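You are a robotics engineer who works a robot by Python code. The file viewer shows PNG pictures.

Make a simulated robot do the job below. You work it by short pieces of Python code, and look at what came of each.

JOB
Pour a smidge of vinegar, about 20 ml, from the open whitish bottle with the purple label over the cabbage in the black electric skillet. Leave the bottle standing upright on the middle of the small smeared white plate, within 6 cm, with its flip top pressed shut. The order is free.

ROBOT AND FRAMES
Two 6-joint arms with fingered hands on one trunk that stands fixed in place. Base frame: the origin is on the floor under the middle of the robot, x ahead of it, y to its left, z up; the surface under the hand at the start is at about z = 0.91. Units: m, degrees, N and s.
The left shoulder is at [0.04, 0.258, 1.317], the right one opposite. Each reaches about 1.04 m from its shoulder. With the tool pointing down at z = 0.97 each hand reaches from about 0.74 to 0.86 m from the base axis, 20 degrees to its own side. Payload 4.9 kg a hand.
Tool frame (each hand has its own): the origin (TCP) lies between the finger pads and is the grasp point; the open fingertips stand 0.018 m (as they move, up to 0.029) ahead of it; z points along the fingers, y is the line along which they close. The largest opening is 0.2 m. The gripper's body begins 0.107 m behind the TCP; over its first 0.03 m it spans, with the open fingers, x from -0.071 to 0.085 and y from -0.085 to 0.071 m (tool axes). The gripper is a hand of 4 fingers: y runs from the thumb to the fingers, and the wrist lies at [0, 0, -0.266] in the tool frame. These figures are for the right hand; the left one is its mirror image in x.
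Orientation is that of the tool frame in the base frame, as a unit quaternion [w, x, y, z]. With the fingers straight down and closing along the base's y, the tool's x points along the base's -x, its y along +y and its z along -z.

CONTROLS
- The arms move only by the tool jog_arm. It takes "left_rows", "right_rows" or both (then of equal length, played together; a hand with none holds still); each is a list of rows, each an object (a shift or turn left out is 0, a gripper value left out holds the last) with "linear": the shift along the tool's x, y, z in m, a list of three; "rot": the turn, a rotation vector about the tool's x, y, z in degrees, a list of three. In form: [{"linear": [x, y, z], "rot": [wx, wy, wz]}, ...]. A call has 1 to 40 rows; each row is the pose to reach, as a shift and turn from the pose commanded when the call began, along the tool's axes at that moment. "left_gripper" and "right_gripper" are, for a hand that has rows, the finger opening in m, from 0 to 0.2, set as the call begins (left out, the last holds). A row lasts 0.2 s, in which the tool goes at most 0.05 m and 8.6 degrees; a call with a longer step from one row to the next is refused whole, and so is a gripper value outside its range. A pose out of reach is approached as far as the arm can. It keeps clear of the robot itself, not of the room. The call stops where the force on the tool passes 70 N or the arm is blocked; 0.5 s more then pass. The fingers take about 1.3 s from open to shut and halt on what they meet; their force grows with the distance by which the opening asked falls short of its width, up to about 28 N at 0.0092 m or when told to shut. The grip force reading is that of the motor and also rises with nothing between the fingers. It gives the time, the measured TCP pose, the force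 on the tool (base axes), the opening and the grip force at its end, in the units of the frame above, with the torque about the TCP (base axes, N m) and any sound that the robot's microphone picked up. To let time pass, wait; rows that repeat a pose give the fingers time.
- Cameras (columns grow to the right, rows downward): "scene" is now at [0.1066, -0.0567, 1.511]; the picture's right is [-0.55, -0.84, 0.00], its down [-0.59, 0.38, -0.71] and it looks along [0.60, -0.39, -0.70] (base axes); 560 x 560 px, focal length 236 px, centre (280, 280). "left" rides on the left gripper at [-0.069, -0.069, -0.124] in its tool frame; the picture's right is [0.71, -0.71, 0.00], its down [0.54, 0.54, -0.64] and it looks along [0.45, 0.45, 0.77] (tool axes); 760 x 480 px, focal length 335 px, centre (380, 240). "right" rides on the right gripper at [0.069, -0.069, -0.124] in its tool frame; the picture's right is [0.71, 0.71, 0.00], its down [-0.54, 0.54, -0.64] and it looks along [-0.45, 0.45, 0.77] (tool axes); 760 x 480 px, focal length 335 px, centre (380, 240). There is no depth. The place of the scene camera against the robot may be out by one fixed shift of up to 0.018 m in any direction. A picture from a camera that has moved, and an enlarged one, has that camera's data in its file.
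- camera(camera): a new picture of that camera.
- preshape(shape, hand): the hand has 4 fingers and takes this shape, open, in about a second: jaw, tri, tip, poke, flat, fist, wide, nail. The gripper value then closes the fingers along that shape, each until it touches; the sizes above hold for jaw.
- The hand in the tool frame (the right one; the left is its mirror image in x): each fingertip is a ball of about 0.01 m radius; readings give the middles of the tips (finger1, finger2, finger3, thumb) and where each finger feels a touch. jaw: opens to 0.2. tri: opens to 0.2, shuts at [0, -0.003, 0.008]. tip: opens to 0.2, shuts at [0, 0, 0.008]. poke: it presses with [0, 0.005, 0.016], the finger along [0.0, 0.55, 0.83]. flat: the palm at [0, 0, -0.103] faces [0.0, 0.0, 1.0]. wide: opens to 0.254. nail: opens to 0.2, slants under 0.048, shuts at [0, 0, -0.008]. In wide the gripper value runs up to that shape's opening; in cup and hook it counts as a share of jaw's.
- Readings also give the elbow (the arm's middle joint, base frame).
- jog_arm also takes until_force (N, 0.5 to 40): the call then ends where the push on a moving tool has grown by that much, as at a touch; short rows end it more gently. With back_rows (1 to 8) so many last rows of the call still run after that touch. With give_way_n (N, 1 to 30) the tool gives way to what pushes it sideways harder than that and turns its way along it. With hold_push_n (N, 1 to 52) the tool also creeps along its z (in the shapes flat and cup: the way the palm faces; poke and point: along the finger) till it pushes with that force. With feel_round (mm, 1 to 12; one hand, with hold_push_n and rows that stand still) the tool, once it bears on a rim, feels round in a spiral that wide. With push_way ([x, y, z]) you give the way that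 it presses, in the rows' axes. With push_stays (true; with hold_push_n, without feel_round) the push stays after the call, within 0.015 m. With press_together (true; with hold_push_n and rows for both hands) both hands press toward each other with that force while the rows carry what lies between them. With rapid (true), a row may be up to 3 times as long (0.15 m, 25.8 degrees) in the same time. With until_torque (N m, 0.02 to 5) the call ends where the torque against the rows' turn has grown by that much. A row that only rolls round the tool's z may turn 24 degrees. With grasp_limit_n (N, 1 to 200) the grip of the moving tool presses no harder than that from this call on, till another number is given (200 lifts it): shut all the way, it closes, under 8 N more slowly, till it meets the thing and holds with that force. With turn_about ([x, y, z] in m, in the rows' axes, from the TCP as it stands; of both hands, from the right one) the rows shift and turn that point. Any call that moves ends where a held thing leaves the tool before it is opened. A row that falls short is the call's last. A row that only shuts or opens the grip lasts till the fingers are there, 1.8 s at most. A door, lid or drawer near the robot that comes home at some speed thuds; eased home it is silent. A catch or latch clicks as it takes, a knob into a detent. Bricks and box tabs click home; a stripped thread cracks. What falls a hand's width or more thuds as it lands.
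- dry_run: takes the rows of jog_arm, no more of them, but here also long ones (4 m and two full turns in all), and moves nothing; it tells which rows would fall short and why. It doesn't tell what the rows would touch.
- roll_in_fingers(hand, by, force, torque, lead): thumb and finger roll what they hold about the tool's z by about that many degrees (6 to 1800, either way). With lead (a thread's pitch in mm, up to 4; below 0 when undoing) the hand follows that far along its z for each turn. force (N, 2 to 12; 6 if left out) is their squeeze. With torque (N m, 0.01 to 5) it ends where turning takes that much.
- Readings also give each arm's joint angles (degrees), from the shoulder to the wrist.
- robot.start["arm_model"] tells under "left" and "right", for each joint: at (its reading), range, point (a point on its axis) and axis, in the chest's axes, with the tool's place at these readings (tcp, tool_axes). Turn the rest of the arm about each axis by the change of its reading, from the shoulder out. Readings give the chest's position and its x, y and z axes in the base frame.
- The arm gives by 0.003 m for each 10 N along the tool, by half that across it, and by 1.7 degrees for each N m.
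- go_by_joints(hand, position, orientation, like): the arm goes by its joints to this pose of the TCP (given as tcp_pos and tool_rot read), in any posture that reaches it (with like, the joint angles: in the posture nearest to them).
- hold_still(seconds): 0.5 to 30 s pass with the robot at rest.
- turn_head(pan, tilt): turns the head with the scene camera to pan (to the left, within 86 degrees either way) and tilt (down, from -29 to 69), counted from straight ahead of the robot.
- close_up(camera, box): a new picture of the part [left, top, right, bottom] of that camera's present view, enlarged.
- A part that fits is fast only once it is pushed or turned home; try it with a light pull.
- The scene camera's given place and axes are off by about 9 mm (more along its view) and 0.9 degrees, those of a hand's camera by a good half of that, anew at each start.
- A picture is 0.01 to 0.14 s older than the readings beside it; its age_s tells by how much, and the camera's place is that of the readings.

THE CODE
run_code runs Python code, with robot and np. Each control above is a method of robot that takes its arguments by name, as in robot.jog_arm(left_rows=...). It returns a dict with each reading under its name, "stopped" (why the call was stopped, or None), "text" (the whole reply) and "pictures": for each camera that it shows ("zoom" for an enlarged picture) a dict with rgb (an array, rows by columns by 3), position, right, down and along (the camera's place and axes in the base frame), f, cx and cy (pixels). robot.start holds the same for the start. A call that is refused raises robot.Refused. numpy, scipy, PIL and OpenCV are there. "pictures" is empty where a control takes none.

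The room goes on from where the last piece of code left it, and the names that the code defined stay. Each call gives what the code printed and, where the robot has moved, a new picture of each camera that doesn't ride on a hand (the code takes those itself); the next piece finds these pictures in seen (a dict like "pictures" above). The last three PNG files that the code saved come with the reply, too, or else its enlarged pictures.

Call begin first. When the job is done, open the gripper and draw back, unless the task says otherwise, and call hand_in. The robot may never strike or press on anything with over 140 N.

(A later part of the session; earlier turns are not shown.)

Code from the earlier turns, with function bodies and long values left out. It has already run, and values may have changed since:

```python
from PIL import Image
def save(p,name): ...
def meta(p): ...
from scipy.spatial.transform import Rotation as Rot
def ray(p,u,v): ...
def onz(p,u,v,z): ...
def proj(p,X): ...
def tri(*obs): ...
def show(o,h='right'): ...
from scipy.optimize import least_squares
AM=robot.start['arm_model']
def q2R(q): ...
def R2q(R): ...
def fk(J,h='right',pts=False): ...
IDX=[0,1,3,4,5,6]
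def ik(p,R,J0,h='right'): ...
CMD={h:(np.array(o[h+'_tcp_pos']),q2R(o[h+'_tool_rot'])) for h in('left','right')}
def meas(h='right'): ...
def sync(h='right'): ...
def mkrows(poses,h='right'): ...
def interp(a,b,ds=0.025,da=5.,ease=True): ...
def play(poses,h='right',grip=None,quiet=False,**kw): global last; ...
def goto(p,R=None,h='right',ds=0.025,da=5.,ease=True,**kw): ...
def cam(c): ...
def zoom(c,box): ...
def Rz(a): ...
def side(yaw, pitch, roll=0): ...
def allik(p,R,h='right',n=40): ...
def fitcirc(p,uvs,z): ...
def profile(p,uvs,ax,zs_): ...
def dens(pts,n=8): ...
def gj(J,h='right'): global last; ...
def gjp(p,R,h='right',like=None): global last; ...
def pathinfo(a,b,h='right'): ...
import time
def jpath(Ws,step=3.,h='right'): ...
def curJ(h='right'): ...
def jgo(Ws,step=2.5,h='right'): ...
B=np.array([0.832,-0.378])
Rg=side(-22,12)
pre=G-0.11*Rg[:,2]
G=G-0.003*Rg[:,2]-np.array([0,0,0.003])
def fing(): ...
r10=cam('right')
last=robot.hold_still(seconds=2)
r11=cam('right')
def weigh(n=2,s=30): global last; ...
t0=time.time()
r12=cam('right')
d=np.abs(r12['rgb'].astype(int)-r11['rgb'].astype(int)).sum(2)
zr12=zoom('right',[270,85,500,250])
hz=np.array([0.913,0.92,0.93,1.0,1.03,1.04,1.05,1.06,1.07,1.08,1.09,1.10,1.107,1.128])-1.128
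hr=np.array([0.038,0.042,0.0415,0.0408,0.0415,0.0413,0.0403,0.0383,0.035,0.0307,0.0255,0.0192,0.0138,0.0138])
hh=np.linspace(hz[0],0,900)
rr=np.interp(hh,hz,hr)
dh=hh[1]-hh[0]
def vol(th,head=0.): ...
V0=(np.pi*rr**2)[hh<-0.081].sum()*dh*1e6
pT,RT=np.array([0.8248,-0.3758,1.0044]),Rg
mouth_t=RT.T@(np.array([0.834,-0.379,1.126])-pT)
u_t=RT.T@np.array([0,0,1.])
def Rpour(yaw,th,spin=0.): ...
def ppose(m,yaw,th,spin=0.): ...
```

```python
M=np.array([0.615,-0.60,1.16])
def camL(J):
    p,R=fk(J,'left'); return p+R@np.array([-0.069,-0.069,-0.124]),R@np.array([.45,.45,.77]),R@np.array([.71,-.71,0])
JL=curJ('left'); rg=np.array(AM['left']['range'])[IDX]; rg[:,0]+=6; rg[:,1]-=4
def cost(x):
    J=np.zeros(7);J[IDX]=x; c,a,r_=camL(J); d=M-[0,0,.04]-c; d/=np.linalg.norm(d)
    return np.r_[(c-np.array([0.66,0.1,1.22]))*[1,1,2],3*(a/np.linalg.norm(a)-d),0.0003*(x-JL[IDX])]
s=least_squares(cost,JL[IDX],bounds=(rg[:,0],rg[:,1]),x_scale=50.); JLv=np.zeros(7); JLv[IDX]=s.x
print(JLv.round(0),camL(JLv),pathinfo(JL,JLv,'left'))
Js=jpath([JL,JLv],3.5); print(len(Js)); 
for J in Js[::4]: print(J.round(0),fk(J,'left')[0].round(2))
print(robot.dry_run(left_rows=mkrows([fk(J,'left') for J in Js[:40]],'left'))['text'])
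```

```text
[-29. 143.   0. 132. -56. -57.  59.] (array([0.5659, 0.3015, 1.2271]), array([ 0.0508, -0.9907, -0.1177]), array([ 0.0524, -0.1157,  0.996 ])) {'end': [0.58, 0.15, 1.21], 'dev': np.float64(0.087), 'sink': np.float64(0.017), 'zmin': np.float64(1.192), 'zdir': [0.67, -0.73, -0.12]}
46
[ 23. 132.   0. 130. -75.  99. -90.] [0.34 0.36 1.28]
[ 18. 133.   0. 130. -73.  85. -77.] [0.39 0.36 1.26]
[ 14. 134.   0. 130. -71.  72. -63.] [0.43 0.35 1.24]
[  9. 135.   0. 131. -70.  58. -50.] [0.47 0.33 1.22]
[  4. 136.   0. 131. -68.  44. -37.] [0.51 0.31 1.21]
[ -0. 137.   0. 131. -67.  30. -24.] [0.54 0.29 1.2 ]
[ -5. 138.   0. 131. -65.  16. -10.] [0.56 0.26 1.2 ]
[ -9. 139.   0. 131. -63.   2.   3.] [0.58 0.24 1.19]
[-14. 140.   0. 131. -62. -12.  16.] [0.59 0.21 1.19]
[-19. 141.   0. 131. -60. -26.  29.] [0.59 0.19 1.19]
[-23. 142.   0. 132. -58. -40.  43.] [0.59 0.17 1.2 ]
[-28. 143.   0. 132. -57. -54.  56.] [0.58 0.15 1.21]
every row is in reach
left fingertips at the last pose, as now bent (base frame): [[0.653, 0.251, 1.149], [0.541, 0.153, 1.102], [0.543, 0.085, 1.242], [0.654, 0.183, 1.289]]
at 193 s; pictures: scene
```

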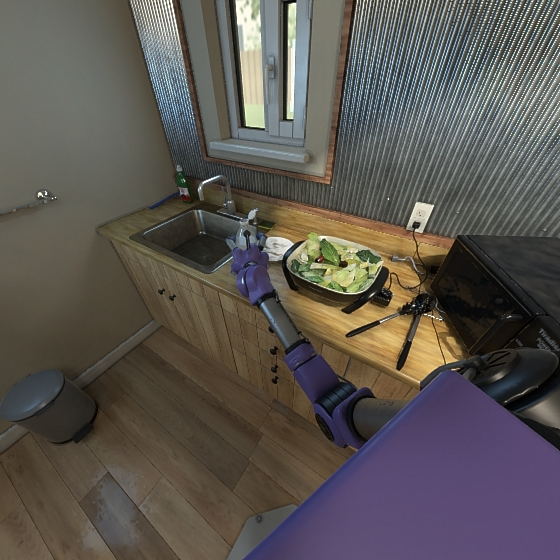

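```python
robot.turn_head(pan=60,tilt=30); save(cam('scene'),'s.png'); robot.turn_head(pan=-38,tilt=36)
def planL(cpos,tgt,J0,w=0.0005):
    rg=np.array(AM['left']['range'])[IDX].copy(); rg[:,0]+=6; rg[:,1]-=6; rg[1,0]=-14
    J0=np.array(J0,float)
    def cost(x):
        J=np.zeros(7);J[IDX]=x; c,a,r_=camL(J); d=np.array(tgt)-c; d/=np.linalg.norm(d)
        return np.r_[(c-np.array(cpos))*[1,1,2],3*(a/np.linalg.norm(a)-d),w*(x-J0[IDX])]
    s=least_squares(cost,np.clip(J0[IDX],rg[:,0]+1,rg[:,1]-1),bounds=(rg[:,0],rg[:,1]),x_scale=50.); J=np.zeros(7); J[IDX]=s.x; return J
for J0 in ([30,-10,0,80,-100,60,0],[30,-10,0,80,-100,60,-90],[30,-10,0,80,-100,60,90],[30,-10,0,80,0,60,0],[30,-10,0,80,90,60,0],[30,-10,0,80,90,-60,0]):
    J=planL([0.70,0.0,1.2],M-[0,0,.03],J0); p,R,P=fk(J,'left',pts=True); print(J.round(0),[x.round(2) for x in camL(J)],'tcp',p.round(2),'elbow',P[3].round(2),'wrist',P[5].round(2))
```

```text
[  32.  -14.    0.   68. -100.   83. -123.] [array([0.73, 0.05, 1.2 ]), array([-0.17, -0.98, -0.11]), array([-0.86,  0.09,  0.51])] tcp [ 0.7  -0.11  1.19] elbow [0.26 0.17 1.03] wrist [0.65 0.12 1.06]
[  39.  -14.    0.   54.  -98.   96. -150.] [array([0.71, 0.04, 1.2 ]), array([-0.15, -0.98, -0.11]), array([-0.97,  0.13,  0.24])] tcp [ 0.69 -0.12  1.19] elbow [0.29 0.17 1.06] wrist [0.69 0.11 1.05]
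[  27.  -14.    0.   82. -115.   73.  -84.] [array([0.74, 0.07, 1.2 ]), array([-0.18, -0.98, -0.1 ]), array([-0.58,  0.02,  0.82])] tcp [ 0.71 -0.09  1.19] elbow [0.23 0.17 1.01] wrist [0.62 0.15 1.11]
[  33.  -14.    0.   65.  -99.   86. -128.] [array([0.72, 0.05, 1.2 ]), array([-0.17, -0.98, -0.11]), array([-0.89,  0.1 ,  0.46])] tcp [ 0.7  -0.11  1.19] elbow [0.26 0.17 1.03] wrist [0.66 0.12 1.06]
[ 68. -14.   0.  49. 158. 158.  14.] [array([0.7 , 0.08, 1.2 ]), array([-0.12, -0.99, -0.11]), array([ 0.96, -0.08, -0.3 ])] tcp [ 0.68 -0.08  1.18] elbow [0.39 0.17 1.21] wrist [0.75 0.1  1.36]
[  48.  -14.    0.   38.  149. -110.   75.] [array([0.7 , 0.02, 1.2 ]), array([-0.14, -0.98, -0.11]), array([-0.99,  0.14, -0.02])] tcp [ 0.68 -0.13  1.19] elbow [0.33 0.17 1.1 ] wrist [0.72 0.09 1.04]
at 197 s; pictures: scene, s.png
```

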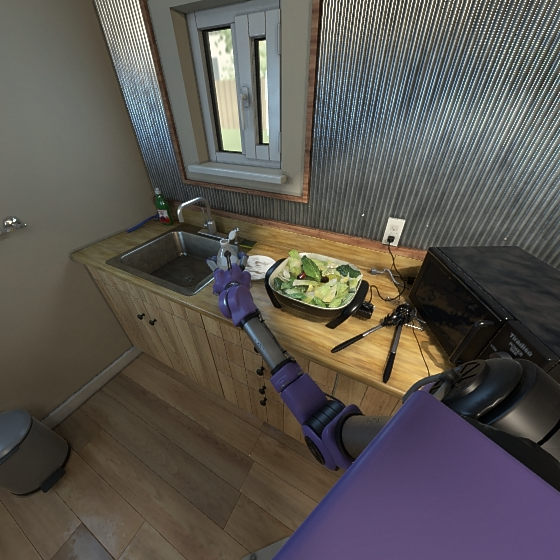

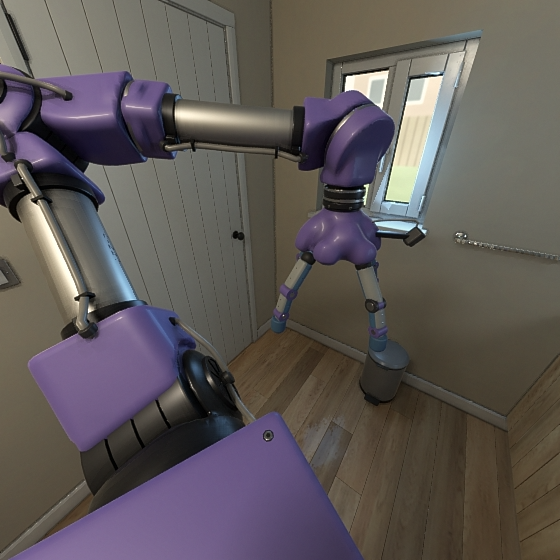

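```python
YAW=-66.
dirp=np.array([np.cos(np.radians(YAW+90)),np.sin(np.radians(YAW+90)),0])
def pourpose(th,low=1.062):
    t=np.radians(th); z=low+max(0.218*np.cos(t)+0.043*np.sin(t),0.17*np.cos(t)+0.065*np.sin(t))+0.03*max(0,1-th/30)
    k=0.05*max(0,1-th/55)
    return ppose(np.array([M[0],M[1],z])-k*dirp,YAW,th)
p0,R0=pourpose(0); lift=np.array([G[0],G[1],p0[2]])
J=curJ()
seq=interp((lift,Rg),(p0,R0),0.06,12,False)+[pourpose(t) for t in (15,30,45,60,70,78)]
for p,R in seq:
    J,e=ik(p,R,J); print(p.round(3),J.round(0),round(e,4),fk(J,pts=True)[2][3].round(2))
d=robot.dry_run(right_rows=mkrows([(lift,Rg)]+seq)); print(d['text'])
if d['text'].startswith('every row'):
    goto(lift,Rg,ds=0.015); goto(p0,R0,ds=0.013,da=2.5); fing()
    r13=cam('right'); save(r13,'r.png')
```

```text
[ 0.782 -0.415  1.188] [ 27.   6.   0. 105. 131.  72. -39.] 0.0 [ 0.24 -0.29  1.  ]
[ 0.739 -0.454  1.188] [ 24.   9.   0. 110. 125.  79. -36.] 0.0 [ 0.22 -0.31  0.99]
[ 0.695 -0.494  1.188] [ 21.  13.   0. 114. 119.  86. -34.] 0.0 [ 0.2  -0.34  0.99]
[ 0.652 -0.533  1.188] [ 18.  19.   0. 117. 114.  95. -32.] 0.0 [ 0.18 -0.38  0.99]
[ 0.608 -0.572  1.188] [ 16.  26.   0. 119. 110. 105. -31.] 0.0 [ 0.16 -0.42  1.  ]
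[ 0.565 -0.612  1.188] [ 13.  36.   0. 120. 107. 116. -30.] 0.0 [ 0.14 -0.47  1.03]
[ 0.549 -0.619  1.181] [ 11.  36.   0. 120. 103. 120. -45.] 0.0 [ 0.13 -0.48  1.03]
[ 0.534 -0.625  1.167] [  9.  36.   0. 120. 100. 120. -58.] 0.0 [ 0.12 -0.48  1.02]
[ 0.524 -0.63   1.161] [  7.  35.   0. 119.  96. 120. -72.] 0.0 [ 0.11 -0.47  1.02]
[ 0.515 -0.634  1.148] [  5.  34.   0. 118.  93. 118. -83.] 0.0 [ 0.1  -0.47  1.01]
[ 0.507 -0.638  1.14 ] [  3.  34.   0. 118.  91. 118. -90.] 0.0 [ 0.09 -0.47  1.01]
[ 0.502 -0.64   1.136] [  2.  34.   0. 117.  90. 116. -96.] 0.0 [ 0.08 -0.47  1.01]
every row is in reach
right fingertips at the last pose, as now bent (base frame): [[0.536, -0.643, 1.189], [0.454, -0.66, 1.171], [0.469, -0.653, 1.082], [0.556, -0.634, 1.101]]
t 201.2 stopped None pos [0.8251, -0.3746, 1.1888] rot [-0.126, 0.648, -0.428, 0.618] F [1.0, -0.3, -7.9] T [0.05, 0.11, 0.01] w 0.1086 gf 24.0 J [30.7, 3.3, 0.0, 99.4, 138.7, 65.6, -42.1]
t 210.0 stopped None pos [0.5655, -0.6108, 1.1891] rot [-0.115, -0.439, 0.639, -0.621] F [-0.3, -0.8, -7.8] T [0.03, 0.06, -0.02] w 0.1079 gf 24.0 J [12.7, 35.0, 0.0, 120.2, 106.7, 115.9, -29.6]
   right_wrist_force: [-0.3, -0.8, -7.8]
   right_wrist_torque: [0.03, 0.06, -0.02]
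   right_gripper_width: 0.1079
   right_gripper_force: 24.0
   right_fingertips: [[0.0617, 0.0008, 0.0087], [0.0011, 0.0623, 0.008], [-0.0641, 0.0013, 0.008], [-0.0005, -0.0643, 0.0069]]
   right_touch: [[0.0569, -0.0017, 0.0063], [-0.0044, 0.057, 0.0082], [-0.0586, 0.0053, 0.0108], [0.0045, -0.059, 0.0064]]
at 210 s; pictures: scene, r.png
```

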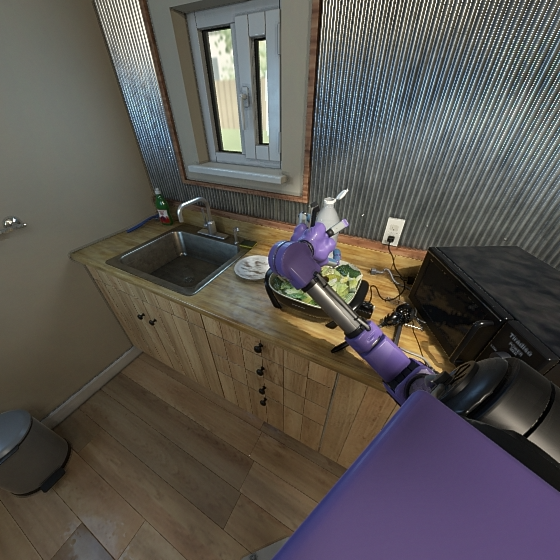

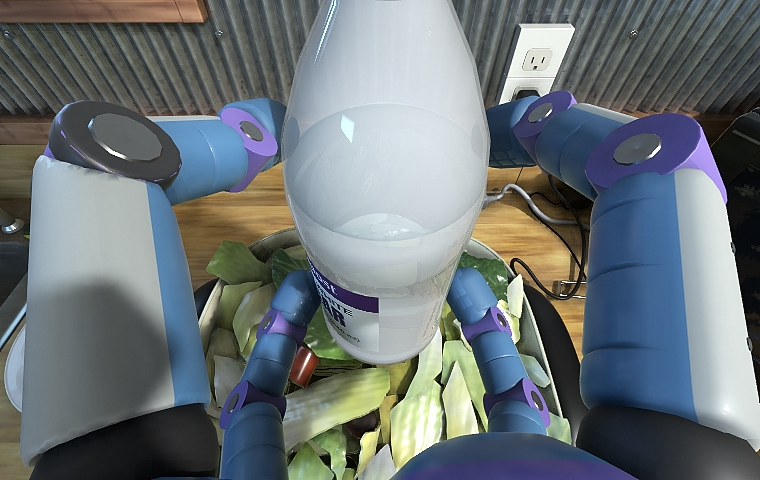

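```python
JLv=planL([0.72,0.08,1.18],M-[0,0,.03],[30,-10,0,75,-100,75,-110]); print(JLv.round(0),camL(JLv))
Ws=[[22,103,0,110,-70,75,-95],[20,80,0,105,-70,70,-95],[24,60,0,98,-75,70,-100],[30,20,0,85,-90,70,-110],JLv]
Js=jpath([curJ('left')]+Ws,4.6); print(len(Js))
for J in Js[::3]: print(J.round(0),fk(J,'left')[0].round(2))
d=robot.dry_run(left_rows=mkrows([fk(J,'left') for J in Js],'left')); print(d['text'])
if d['text'].startswith('every row'):
    jgo(Ws[:1],2.5,'left'); jgo(Ws[1:3],2.,'left')
    if curJ('left')[1]<75: jgo(Ws[3:],2.5,'left')
    l1=cam('left'); save(l1,'l.png')
```

```text
[  26.  -12.    0.   75. -100.   78. -110.] (array([0.7202, 0.08  , 1.18  ]), array([-0.1523, -0.9846, -0.0724]), array([-0.7734,  0.0728,  0.6363]))
34
[ 24. 128.   0. 127. -74.  99. -94.] [0.36 0.36 1.29]
[ 23. 115.   0. 119. -72.  87. -94.] [0.45 0.36 1.32]
[ 22. 103.   0. 110. -70.  75. -95.] [0.54 0.38 1.35]
[ 21.  89.   0. 107. -70.  72. -95.] [0.57 0.36 1.33]
[ 21.  76.   0. 104. -71.  70. -96.] [0.6  0.35 1.31]
[ 23.  64.   0.  99. -74.  70. -99.] [0.64 0.35 1.3 ]
[  25.   51.    0.   95.  -78.   70. -102.] [0.67 0.32 1.28]
[  27.   38.    0.   91.  -83.   70. -106.] [0.71 0.28 1.26]
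[  29.   24.    0.   86.  -88.   70. -109.] [0.74 0.21 1.23]
[  29.   12.    0.   83.  -93.   72. -110.] [0.74 0.13 1.2 ]
[  28.   -0.    0.   79.  -96.   75. -110.] [0.73 0.03 1.18]
[  26.  -12.    0.   75. -100.   78. -110.] [ 0.7  -0.08  1.17]
every row is in reach
left fingertips at the last pose, as now bent (base frame): [[0.806, -0.048, 1.175], [0.717, -0.127, 1.075], [0.597, -0.116, 1.174], [0.686, -0.037, 1.274]]
t 213.1 stopped None pos [0.5405, 0.3806, 1.3493] rot [0.283, 0.018, 0.915, -0.288] F [0.7, 0.0, -0.2] T [-0.03, 0.03, 0.0] w 0.1998 gf 0.1 J [23.0, 101.1, 0.0, 109.7, -72.3, 76.7, -94.8]
t 217.8 stopped None pos [0.6481, 0.3401, 1.2963] rot [0.34, -0.023, 0.753, -0.563] F [0.8, 0.7, 0.3] T [-0.04, 0.01, -0.03] w 0.1998 gf 0.0 J [24.3, 59.8, 0.0, 97.8, -75.3, 70.3, -100.0]
t 224.0 stopped None pos [0.6993, -0.0736, 1.1702] rot [-0.136, 0.083, -0.525, 0.836] F [0.1, -0.5, 0.7] T [0.02, -0.01, 0.02] w 0.1998 gf 0.1 J [26.0, -12.0, 0.0, 75.8, -99.9, 77.6, -110.0]
at 224 s; pictures: scene, l.png
```

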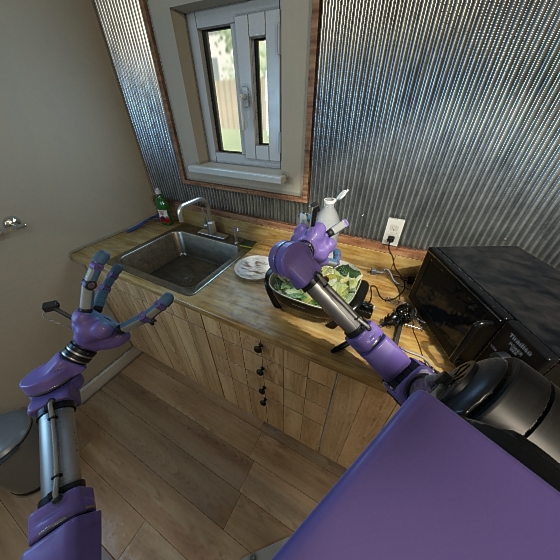

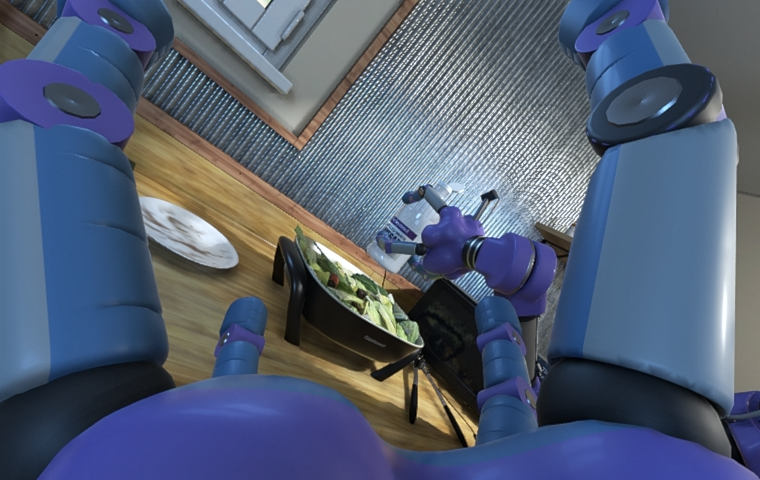

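```python
def upright(p):
    up=np.array([np.array(p['right'])[2],np.array(p['down'])[2]]); ang=np.degrees(np.arctan2(up[0],-up[1]))
    im=Image.fromarray(p['rgb'].astype(np.uint8)).rotate(ang,resample=Image.BICUBIC); return np.asarray(im)
def look(c,X,half,base=None):
    b=base or cam(c); u,v=proj(b,X); k=(760/480 if c!='scene' else 1)
    return zoom(c,[u-half*k,v-half,u+half*k,v+half])
TH=0.
def tilt(th,step=2.,quiet=False,extra=0):
    global TH
    n=max(1,int(np.ceil(abs(th-TH)/step*1.5))); s=np.arange(1,n+1)/n; s=s*s*(3-2*s)
    ps=[pourpose(TH+(th-TH)*x) for x in s]; ps+=ps[-1:]*extra
    play(ps,quiet=quiet); TH=th
def mouthpos():
    p,R=meas(); return p+R@mouth_t
tilt(55); fing()
zl=look('left',mouthpos()-[0.04,0,0.07],90); Image.fromarray(upright(zl)).save('zl.png')
r14=cam('right'); save(r14,'r.png')
```

```text
t 232.9 stopped None pos [0.5189, -0.6313, 1.1538] rot [0.453, 0.629, -0.404, 0.486] F [-0.7, -0.4, -7.2] T [0.12, -0.1, 0.01] w 0.1084 gf 23.7 J [6.2, 33.6, 0.0, 118.5, 93.4, 118.5, -79.1]
   right_wrist_force: [-0.7, -0.4, -7.2]
   right_wrist_torque: [0.12, -0.1, 0.01]
   right_gripper_width: 0.1084
   right_gripper_force: 23.7
   right_fingertips: [[0.0617, 0.0008, 0.0087], [-0.0005, 0.0604, 0.0081], [-0.0629, 0.0004, 0.0082], [-0.0004, -0.0653, 0.007]]
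   right_touch: [[0.0553, -0.0021, 0.0061], [-0.004, 0.0569, 0.0083], [-0.0603, 0.0041, 0.0125], [0.0027, -0.0589, 0.0072]]
at 233 s; pictures: scene, zl.png, r.png
```

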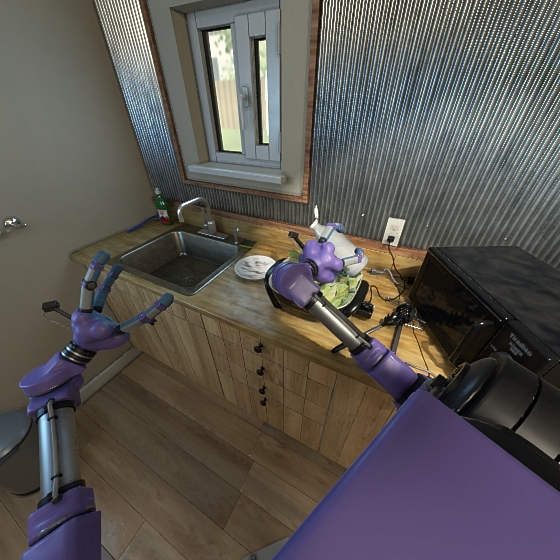

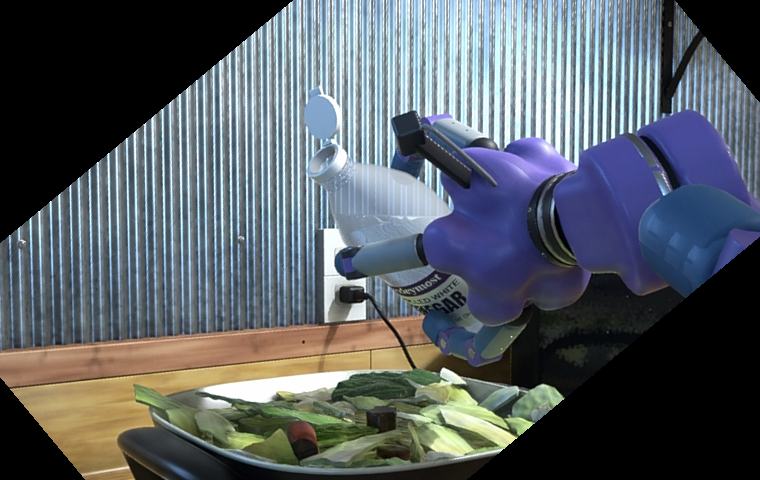

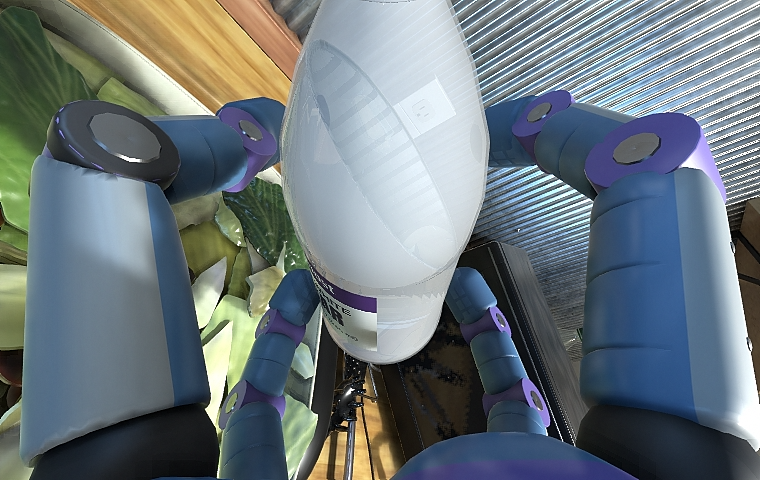

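```python
tilt(64,1.)
last=robot.hold_still(seconds=2)
zl=look('left',mouthpos()-[0.0,0,0.03],40); a=upright(zl)
w1=weigh(2)
tilt(69,0.6,extra=5)
zl=look('left',mouthpos()-[0.0,0,0.03],40); b=upright(zl)
Image.fromarray(a).save('a.png'); Image.fromarray(b).save('b.png')
print(mouthpos(), np.degrees(np.arccos((meas()[1]@u_t)[2])))
```

```text
t 236.0 stopped None pos [0.5111, -0.6364, 1.1441] rot [0.5, 0.647, -0.355, 0.453] F [-0.4, -0.8, -7.6] T [0.14, -0.1, 0.01] w 0.1086 gf 23.9 J [3.8, 34.4, 0.0, 118.3, 92.2, 118.0, -85.2]
weights [-7.57 -7.53] mean [-0.01  0.   -7.55]
t 301.7 stopped None pos [0.5074, -0.637, 1.14] rot [0.526, 0.657, -0.326, 0.431] F [-0.3, -0.2, -7.8] T [0.14, -0.13, -0.03] w 0.1025 gf 24.3 J [2.9, 34.5, 0.0, 118.1, 91.4, 117.7, -89.3]
[ 0.615  -0.5994  1.1834] 68.85111613130054
at 302 s; pictures: scene, a.png, b.png
```

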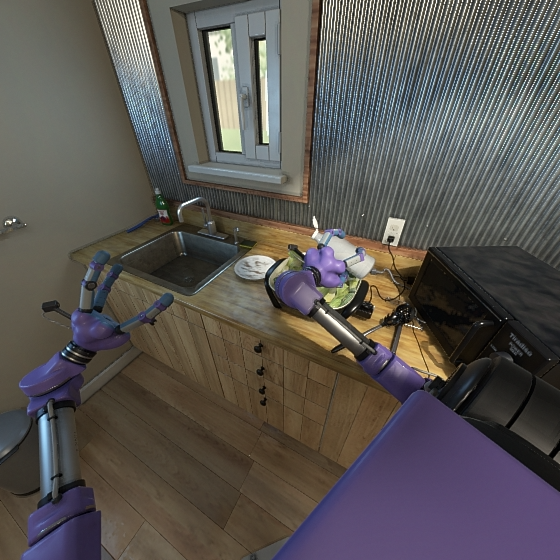

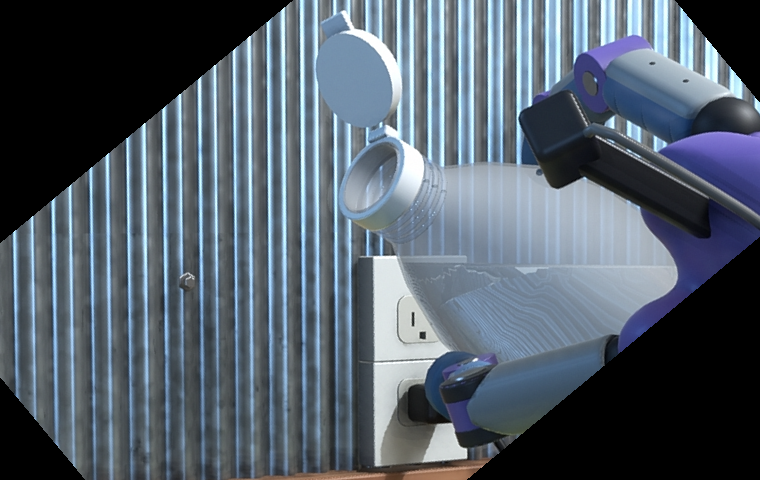

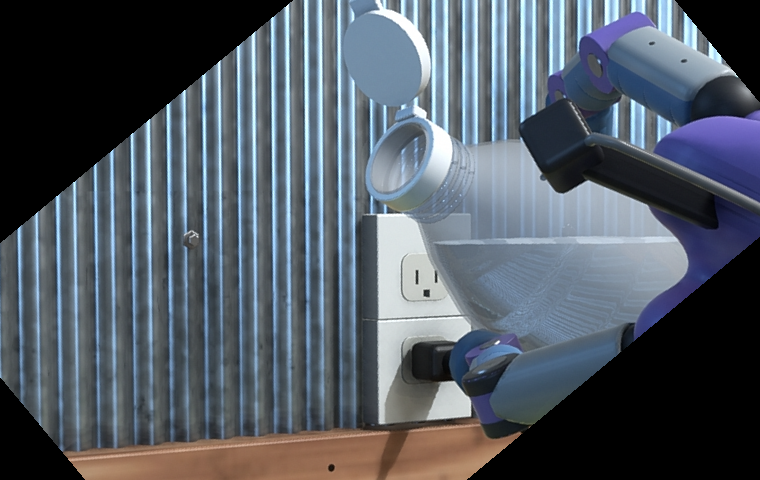

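```python
fing()
r15=cam('right'); save(r15,'r.png')
zl=look('left',mouthpos()-[0.06,0,0.05],80); Image.fromarray(upright(zl)).save('zl.png')
zs_=look('scene',meas()[0],55); save(zs_,'zs.png')
```

```text
right_wrist_force: [-0.3, -0.2, -7.8]
   right_mean force: [0.11, -0.07, -7.37]
   right_wrist_torque: [0.14, -0.13, -0.03]
   right_gripper_width: 0.1025
   right_gripper_force: 24.3
   right_fingertips: [[0.0577, 0.0078, 0.007], [0.002, 0.0551, 0.0068], [-0.0634, -0.0071, 0.0079], [-0.0003, -0.0625, 0.007]]
   right_touch: [[0.0527, 0.0047, 0.0065], [-0.003, 0.049, 0.0072], [-0.0585, -0.003, 0.0105], [0.0029, -0.0564, 0.0068]]
at 302 s; pictures: r.png, zl.png, zs.png
```

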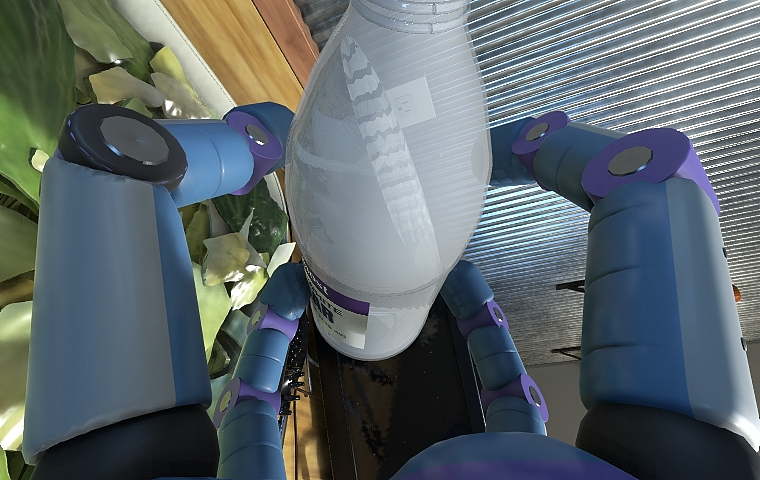

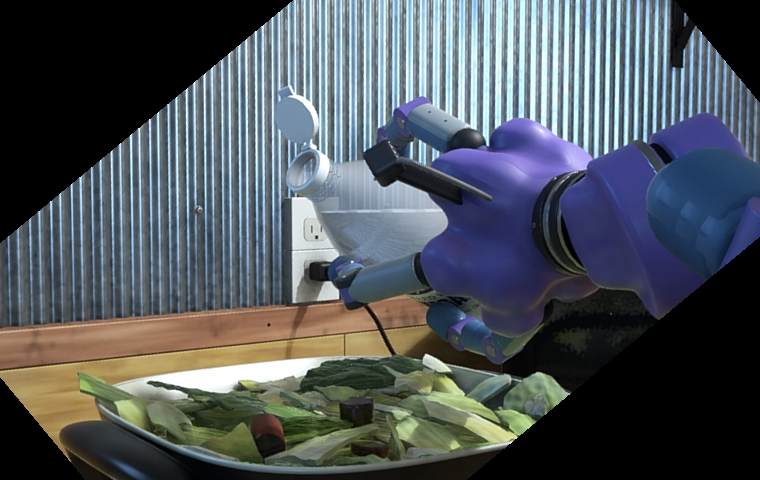

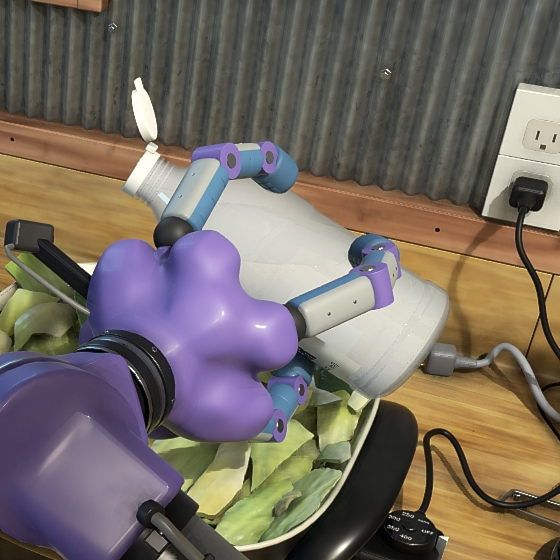

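```python
oz=np.array([0.910,0.913,0.92,0.93,0.95,1.0,1.02,1.03,1.04,1.05,1.06,1.07,1.08,1.09,1.10,1.107,1.118,1.1181,1.128])-1.128
orr=np.array([0.038,0.042,0.0434,0.0425,0.042,0.0416,0.042,0.0424,0.0423,0.0413,0.0392,0.0358,0.0317,0.0266,0.0205,0.0152,0.015,0.0167,0.0167])
oh=np.linspace(oz[0],0,440); orad=np.interp(oh,oz,orr)
def sil_res(p,uvs,m,u):
    out=[]
    for a,b in uvs:
        o,d=ray(p,a,b); t=((m+oh[:,None]*u-o)@u)/(d@u); X=o+t[:,None]*d
        out.append((np.linalg.norm(X-(m+oh[:,None]*u),axis=1)-orad).min())
    return np.array(out)
def fitbottle(p,uvs,pose,extra=[]):
    pT_,RT_=pose
    def un(x): 
        u=Rot.from_rotvec(np.cross(u_t,[0,0,1])*x[3]+np.array([0,0,1.])*x[4]).apply(u_t); return x[:3],u
    def f(x):
        m,u=un(x); r_=list(sil_res(p,uvs,pT_+RT_@m,RT_@u))
        for q,a,b in extra:
            o,d=ray(q,a,b); v=pT_+RT_@m-o; r_+=list(0.2*(v-d*(v@d)))
        return np.array(r_)
    s=least_squares(f,np.r_[mouth_t,0,0],diff_step=None,x_scale=[.01,.01,.01,.1,.1],jac='3-point'); m,u=un(s.x)
    return m,u,np.abs(s.fun).max()
def toolpose_from_cam(p,ref=r15,refpose=meas()):
    A=np.c_[p['right'],p['down'],p['along']]; A0=np.c_[ref['right'],ref['down'],ref['along']]; D=A@A0.T
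    return np.array(p['position'])+D@(refpose[0]-np.array(ref['position'])),D@refpose[1]
def desc(m,u): return dict(m=m.round(4),u=u.round(3),pitch=round(np.degrees(np.arcsin(-u[2])),1),roll=round(np.degrees(np.arctan2(u[1],u[0]))+45,1),mid=(m-0.122*u).round(4))
S15=[(330,35),(310,75),(293,120),(286,160),(287,200),(295,240),(315,320),(471,32),(481,75),(490,125),(492,165),(487,200),(468,250),(420,335),(370,361),(340,353),(400,354)]
m15,u15,e=fitbottle(r15,S15,meas()); print(desc(m15,u15),e)
S12=[(322,2),(305,40),(291,90),(282,140),(283,180),(295,230),(325,330),(456,2),(472,45),(484,95),(490,150),(487,190),(470,240),(438,330),(385,367),(350,358),(420,354)]
m12,u12,e=fitbottle(r12,S12,toolpose_from_cam(r12)); print(desc(m12,u12),e)
print('nominal',desc(mouth_t,u_t))
X,e=tri((zs_,136,168),(zl,*(lambda a:(380+(a[0]*np.cos(a[2])-a[1]*np.sin(a[2])),240+(a[0]*np.sin(a[2])+a[1]*np.cos(a[2]))))((303-380,170-240,np.arctan2(zl['right'][2],-zl['down'][2])))))
print('mouth tri',X,e,'fit',meas()[0]+meas()[1]@m15,'tilt',np.degrees(np.arccos((meas()[1]@u15)[2])))
```

```text
{'m': array([ 0.0808, -0.0689, -0.0221]), 'u': array([ 0.726, -0.626, -0.284]), 'pitch': np.float64(16.5), 'roll': np.float64(4.3), 'mid': array([-0.0078,  0.0074,  0.0126])} 0.0007911717855183659
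{'m': array([ 0.0813, -0.0781, -0.0147]), 'u': array([ 0.694, -0.685, -0.219]), 'pitch': np.float64(12.7), 'roll': np.float64(0.4), 'mid': array([-0.0034,  0.0055,  0.012 ])} 0.0005309032891464976
nominal {'m': array([ 0.0852, -0.0859, -0.0158]), 'u': array([ 0.692, -0.692, -0.208]), 'pitch': np.float64(12.0), 'roll': np.float64(-0.0), 'mid': array([ 0.0008, -0.0015,  0.0096])}
mouth tri [ 0.6115 -0.6049  1.1844] [0.0034, 0.0034] fit [ 0.5969 -0.5973  1.1869] tilt 64.84134856076051
at 302 s; pictures: none, as the robot has not moved
```

```python
def Rup(yaw,u):
    R=side(yaw,12); v=R@u; ax=np.cross(v,[0,0,1.]); s=np.linalg.norm(ax)
    return Rot.from_rotvec(ax/s*np.arcsin(s)).as_matrix()@R
mouth_t,u_t=m15.copy(),u15.copy()
def Rpour(yaw,th,spin=0.):
    a=np.array([np.cos(np.radians(yaw)),np.sin(np.radians(yaw)),0])
    return Rot.from_rotvec(-np.radians(th)*a).as_matrix()@Rup(yaw-spin,u_t)
TH=60.
back=ppose((B[0],B[1],1.128+0.19),-22,0); low=ppose((B[0],B[1],1.128+0.03),-22,0)
seq=[pourpose(t) for t in (60,45,30,15,0)]+[back,low]
d=robot.dry_run(right_rows=mkrows(seq)); print(d['text'],[s[0].round(3) for s in seq])
if d['text'].startswith('every row'):
    ps=interp(CMD['right'],pourpose(60),0.006,2.5,False)+[pourpose(t) for t in 60*(1-(lambda s:s*s*(3-2*s)*0.5+0.5*s)(np.arange(1,21)/20))]
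    play(ps); TH=0; fing()
    goto(*back,ds=0.02,da=3.5); fing()
    r16=cam('right'); save(r16,'r.png')
```

```text
every row is in reach
right fingertips at the last pose, as now bent (base frame): [[0.823, -0.421, 1.085], [0.804, -0.412, 1.016], [0.838, -0.33, 1.007], [0.859, -0.338, 1.088]] [array([ 0.526, -0.63 ,  1.154]), array([ 0.534, -0.626,  1.17 ]), array([ 0.542, -0.623,  1.178]), array([ 0.553, -0.618,  1.194]), array([ 0.566, -0.612,  1.202]), array([ 0.824, -0.374,  1.21 ]), array([ 0.824, -0.374,  1.05 ])]
t 307.3 stopped None pos [0.5653, -0.6124, 1.2015] rot [-0.139, -0.472, 0.646, -0.584] F [-0.9, -0.3, -7.3] T [0.05, 0.01, 0.02] w 0.0996 gf 23.8 J [17.6, 35.6, 0.0, 119.6, 106.2, 124.2, -42.1]
   right_wrist_force: [-0.9, -0.3, -7.3]
   right_wrist_torque: [0.05, 0.01, 0.02]
   right_gripper_width: 0.0996
   right_gripper_force: 23.8
   right_fingertips: [[0.0569, 0.0102, 0.0073], [0.0041, 0.0549, 0.007], [-0.061, -0.0069, 0.0076], [0.0003, -0.0597, 0.0079]]
   right_touch: [[0.0514, 0.0057, 0.0063], [-0.0002, 0.0498, 0.0083], [-0.0554, -0.002, 0.0097], [0.0029, -0.0541, 0.007]]
t 313.1 stopped None pos [0.8242, -0.3733, 1.2105] rot [-0.093, 0.68, -0.423, 0.592] F [0.5, 0.5, -7.3] T [0.02, 0.07, 0.01] w 0.0992 gf 24.4 J [35.1, 2.7, 0.0, 99.3, 136.6, 76.0, -52.2]
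   right_wrist_force: [0.5, 0.5, -7.3]
   right_wrist_torque: [0.02, 0.07, 0.01]
   right_gripper_width: 0.0992
   right_gripper_force: 24.4
   right_fingertips: [[0.0557, 0.0099, 0.0069], [0.0041, 0.0549, 0.007], [-0.0597, -0.0069, 0.0082], [0.0003, -0.0597, 0.0079]]
   right_touch: [[0.0509, 0.0073, 0.0062], [0.0, 0.05, 0.0085], [-0.0566, -0.0023, 0.0094], [0.0029, -0.0547, 0.0065]]
at 313 s; pictures: scene, r.png
```

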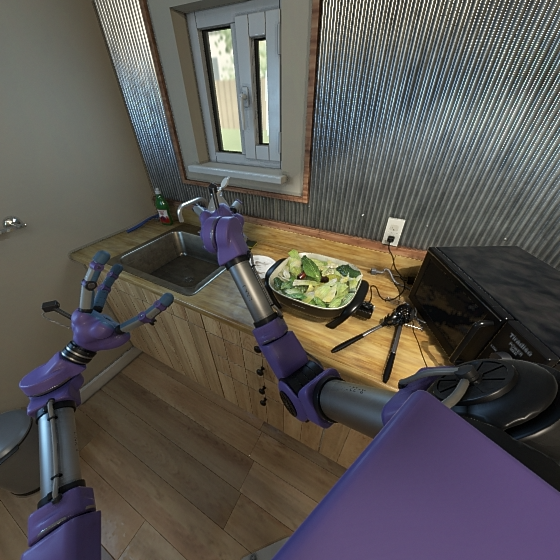

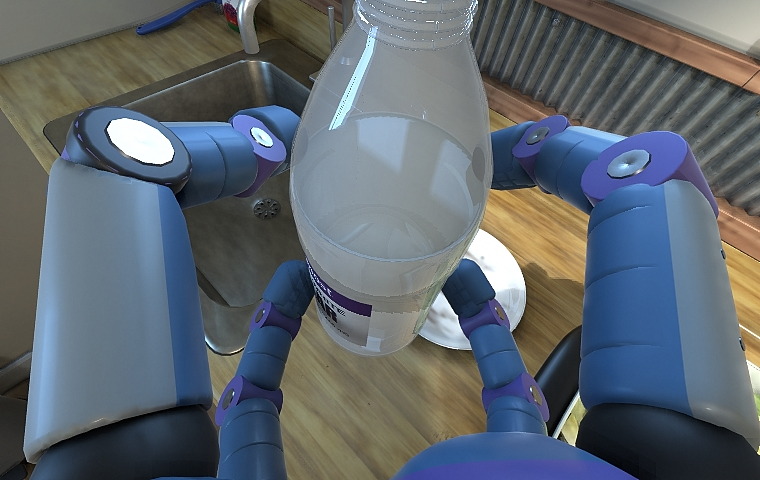

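```python
S16=[(335,45),(312,85),(298,125),(290,170),(292,205),(300,240),(320,320),(471,40),(479,70),(489,120),(493,165),(488,200),(468,250),(420,330),(372,356),(342,348),(400,349)]
m16,u16,e=fitbottle(r16,S16,meas()); print(desc(m16,u16),e)
mouth_t,u_t=m16.copy(),u16.copy()
goto(*ppose((B[0],B[1],1.128+0.022),-22,0),ds=0.02,da=2); fing()
r17=cam('right'); save(r17,'r.png')
zl=look('left',[B[0],B[1],1.04],120); Image.fromarray(upright(zl)).save('zl.png')
```

```text
{'m': array([ 0.081 , -0.0663, -0.0236]), 'u': array([ 0.722, -0.62 , -0.307]), 'pitch': np.float64(17.9), 'roll': np.float64(4.4), 'mid': array([-0.0072,  0.0093,  0.0139])} 0.0011619577529361214
t 316.3 stopped None pos [0.8244, -0.372, 1.0448] rot [-0.089, 0.686, -0.425, 0.584] F [-0.7, -0.8, -7.9] T [-0.02, 0.09, 0.01] w 0.0994 gf 23.9 J [23.1, 2.1, 0.0, 91.9, 137.0, 56.3, -36.0]
   right_wrist_force: [-0.7, -0.8, -7.9]
   right_wrist_torque: [-0.02, 0.09, 0.01]
   right_gripper_width: 0.0994
   right_gripper_force: 23.9
   right_fingertips: [[0.0557, 0.0099, 0.0069], [0.0026, 0.0553, 0.006], [-0.0597, -0.0069, 0.0082], [0.0003, -0.0597, 0.0079]]
   right_touch: [[0.0511, 0.0058, 0.0068], [-0.0007, 0.05, 0.0087], [-0.0552, -0.0028, 0.0115], [0.0031, -0.0537, 0.0077]]
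at 316 s; pictures: scene, r.png, zl.png
```

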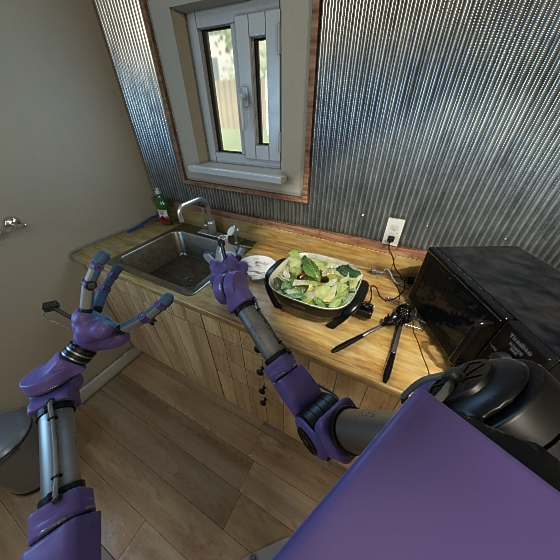

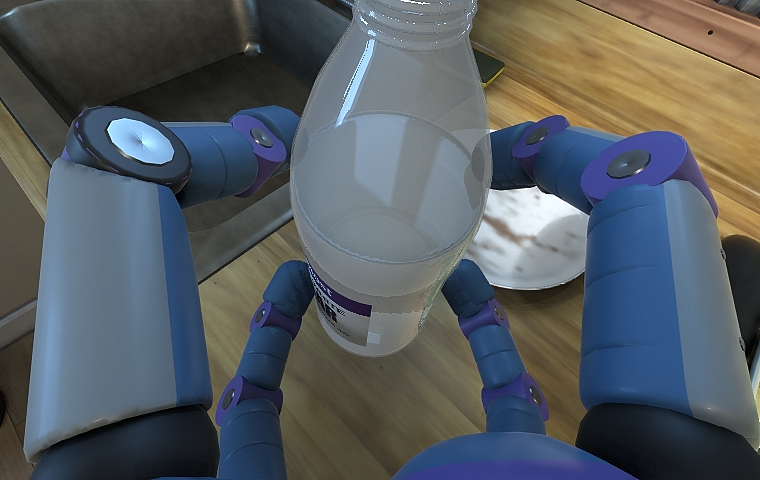

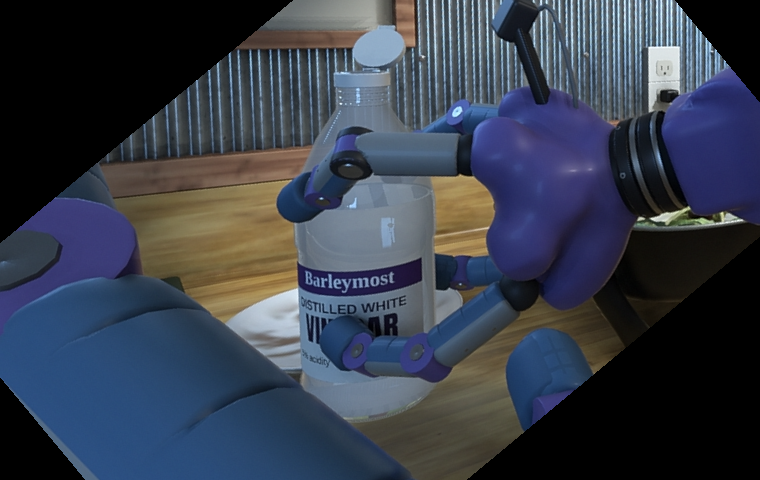

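```python
goto(CMD['right'][0]-[0,0,0.04],ds=0.002,ease=False,until_force=5); print(last['text'].split('right_joint')[1])
last=robot.hold_still(seconds=1.5); fing()
r18=cam('right'); save(r18,'r.png')
```

```text
STOP stopped in row 19 (right hand): the force on the tool changed by as much as was asked; the commanded pose now lies on the row's line, as far along as the tool got
t 320.6 stopped stopped in row 19 (right hand): the force on the tool changed by as much as was asked; the commanded pose now lies on the row's line, as far along as the tool got pos [0.8244, -0.3718, 1.0156] rot [-0.09, 0.686, -0.426, 0.584] F [1.0, -0.9, -3.2] T [0.1, 0.05, -0.02] w 0.0984 gf 24.0 J [21.6, 2.0, 0.0, 89.6, 136.3, 52.4, -32.1]
 angles: [21.6, 2.0, 0.0, 89.6, 136.3, 52.4, -32.1]
right_elbow: [0.208, -0.2706, 0.9833]
right joints allow a turn about the tool's z of: [200.0, -140.0]
chest position: [-0.0002, 0.0008, 1.3175]
chest axes: [[1.0, 0.0, -0.0002], [0.0, 1.0, 0.0001], [0.0002, -0.0001, 1.0]]
head pan, tilt: [-37.9, 36.0]
stopped in row 19 (right hand): the force on the tool changed by as much as was asked; the commanded pose now lies on the row's line, as far along as the tool got
   right_wrist_force: [1.5, 0.2, -4.2]
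   right_mean force: [0.95, -0.45, -3.21]
   right_wrist_torque: [0.08, 0.02, 0.01]
   right_gripper_width: 0.0984
   right_gripper_force: 23.9
   right_fingertips: [[0.0557, 0.0099, 0.0069], [0.0032, 0.054, 0.0067], [-0.0601, -0.006, 0.008], [0.0003, -0.0597, 0.0079]]
   right_touch: [[0.0512, 0.0061, 0.0065], [-0.0012, 0.0485, 0.0083], [-0.0557, -0.0019, 0.0108], [0.0027, -0.0537, 0.0074]]
at 322 s; pictures: scene, r.png
```

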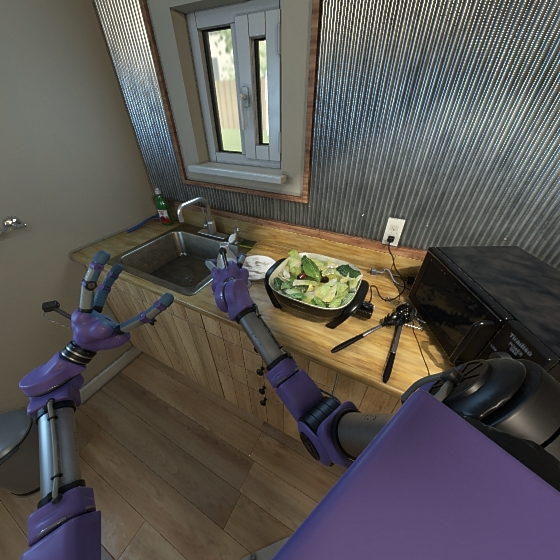

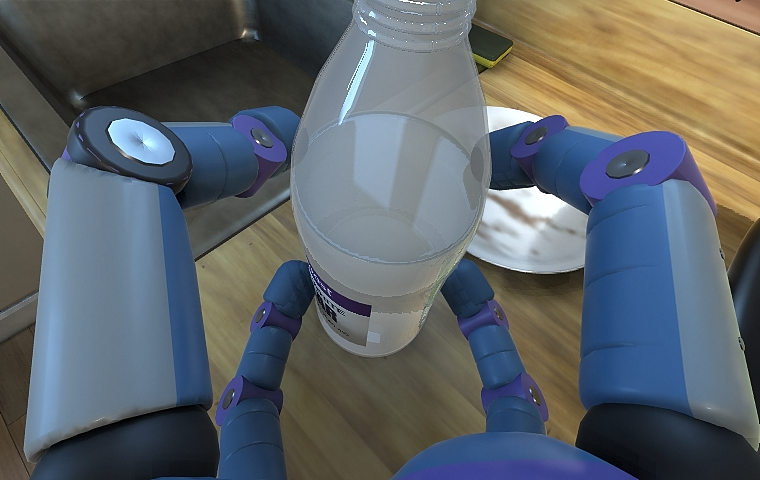

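```python
goto(CMD['right'][0]-[0,0,0.001],ds=0.001,ease=False)
play([CMD['right']]*3,grasp_limit_n=8); fing()
play([CMD['right']]*3,grasp_limit_n=3); fing()
play([CMD['right']]*3,grip=0.128); fing()
play([CMD['right']]*3,grip=0.16); fing()
r19=cam('right'); save(r19,'r.png')
```

```text
t 322.8 stopped None pos [0.8245, -0.372, 1.0155] rot [-0.09, 0.686, -0.427, 0.583] F [-1.0, 0.2, -2.0] T [0.1, 0.06, 0.01] w 0.0984 gf 24.5 J [21.6, 2.1, 0.0, 89.6, 136.4, 52.4, -32.2]
t 323.9 stopped None pos [0.8244, -0.3718, 1.0154] rot [-0.091, 0.686, -0.426, 0.583] F [0.6, -0.2, -1.2] T [0.25, 0.03, 0.03] w 0.0995 gf 8.6 J [21.6, 2.1, 0.0, 89.6, 136.5, 52.3, -32.0]
   right_wrist_force: [0.6, -0.2, -1.2]
   right_mean force: [-0.3, -0.51, -1.69]
   right_wrist_torque: [0.25, 0.03, 0.03]
   right_gripper_width: 0.0995
   right_gripper_force: 8.6
   right_fingertips: [[0.0565, 0.0086, 0.007], [0.0042, 0.0549, 0.0065], [-0.0604, -0.0062, 0.008], [-0.0002, -0.0608, 0.0075]]
   right_touch: [[0.0516, 0.0052, 0.0054], [-0.0004, 0.0499, 0.0078], [-0.056, -0.0012, 0.0102], [0.0023, -0.0548, 0.0072]]
t 324.9 stopped None pos [0.8246, -0.3717, 1.0156] rot [-0.091, 0.685, -0.427, 0.583] F [-0.8, -0.3, -1.1] T [0.25, 0.0, -0.04] w 0.1004 gf 2.7 J [21.6, 2.1, 0.0, 89.6, 136.5, 52.4, -31.9]
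   right_wrist_force: [-0.8, -0.3, -1.1]
   right_mean force: [0.13, -0.05, -0.94]
   right_wrist_torque: [0.25, 0.0, -0.04]
   right_gripper_width: 0.1004
   right_gripper_force: 2.7
   right_fingertips: [[0.0591, 0.0065, 0.0083], [0.0033, 0.0568, 0.0076], [-0.0604, -0.0062, 0.008], [-0.0002, -0.0608, 0.0075]]
   right_touch: [[0.0536, 0.004, 0.0072], [-0.0014, 0.0516, 0.0074], [-0.057, -0.0015, 0.0099], [0.0027, -0.0558, 0.0086]]
t 326.9 stopped None pos [0.8246, -0.3718, 1.0153] rot [-0.091, 0.685, -0.427, 0.583] F [-0.9, 0.4, -0.8] T [-0.01, -0.01, -0.01] w 0.1283 gf 0.1 J [21.6, 2.1, 0.0, 89.6, 136.5, 52.3, -31.9]
   right_wrist_force: [-0.9, 0.4, -0.8]
   right_mean force: [-0.2, -0.1, 0.12]
   right_wrist_torque: [-0.01, -0.01, -0.01]
   right_gripper_width: 0.1283
   right_gripper_force: 0.1
   right_fingertips: [[0.074, 0.0004, 0.0086], [-0.0002, 0.0743, 0.008], [-0.0741, 0.0001, 0.0076], [-0.0005, -0.0741, 0.0084]]
t 328.3 stopped None pos [0.8246, -0.3718, 1.0154] rot [-0.091, 0.685, -0.427, 0.583] F [0.3, -0.1, 0.6] T [-0.01, -0.01, 0.02] w 0.1589 gf 0.1 J [21.6, 2.1, 0.0, 89.6, 136.5, 52.3, -31.9]
   right_wrist_force: [0.3, -0.1, 0.6]
   right_mean force: [-0.13, -0.16, -0.17]
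   right_wrist_torque: [-0.01, -0.01, 0.02]
   right_gripper_width: 0.1589
   right_gripper_force: 0.1
   right_fingertips: [[0.0891, 0.0005, 0.0084], [0.0001, 0.0893, 0.0088], [-0.0892, 0.0002, 0.0082], [-0.0003, -0.0899, 0.0077]]
at 328 s; pictures: scene, r.png
```

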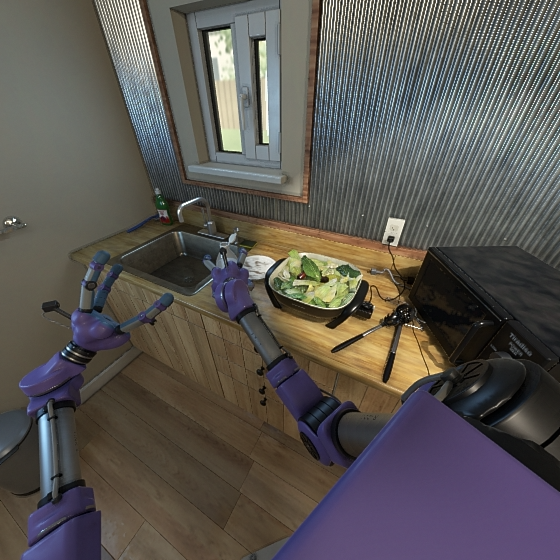

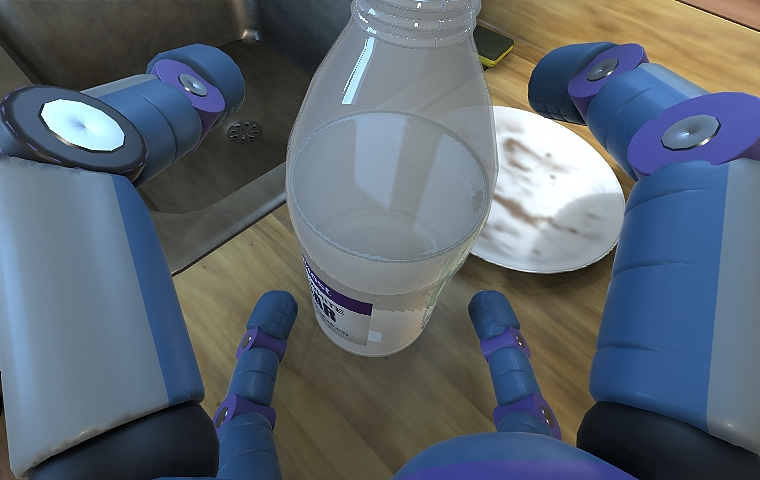

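```python
VIEW=(pre+[-0.005,0,0.08],Rg)
p,R=CMD['right']; goto(p-0.06*R[:,2],ds=0.008,grip=0.168); goto(*VIEW,ds=0.015)
r20=cam('right'); save(r20,'r.png')
zb=zoom('right',[335,5,485,115]); save(zb,'zr2.png'); zc=zoom('right',[315,130,445,220]); save(zc,'zr3.png')
```

```text
t 331.1 stopped None pos [0.7722, -0.3489, 1.0316] rot [-0.092, 0.685, -0.427, 0.583] F [-0.5, 0.0, 0.1] T [-0.02, -0.01, 0.0] w 0.165 gf 0.1 J [14.9, -1.3, 0.0, 101.6, 134.2, 57.7, -37.4]
t 333.6 stopped None pos [0.7249, -0.3367, 1.1059] rot [-0.126, 0.649, -0.429, 0.615] F [-0.3, 0.2, -0.2] T [0.01, 0.0, 0.0] w 0.165 gf 0.1 J [10.7, -4.5, 0.0, 115.0, 133.8, 59.9, -40.6]
at 334 s; pictures: scene, r.png, zr2.png, zr3.png
```

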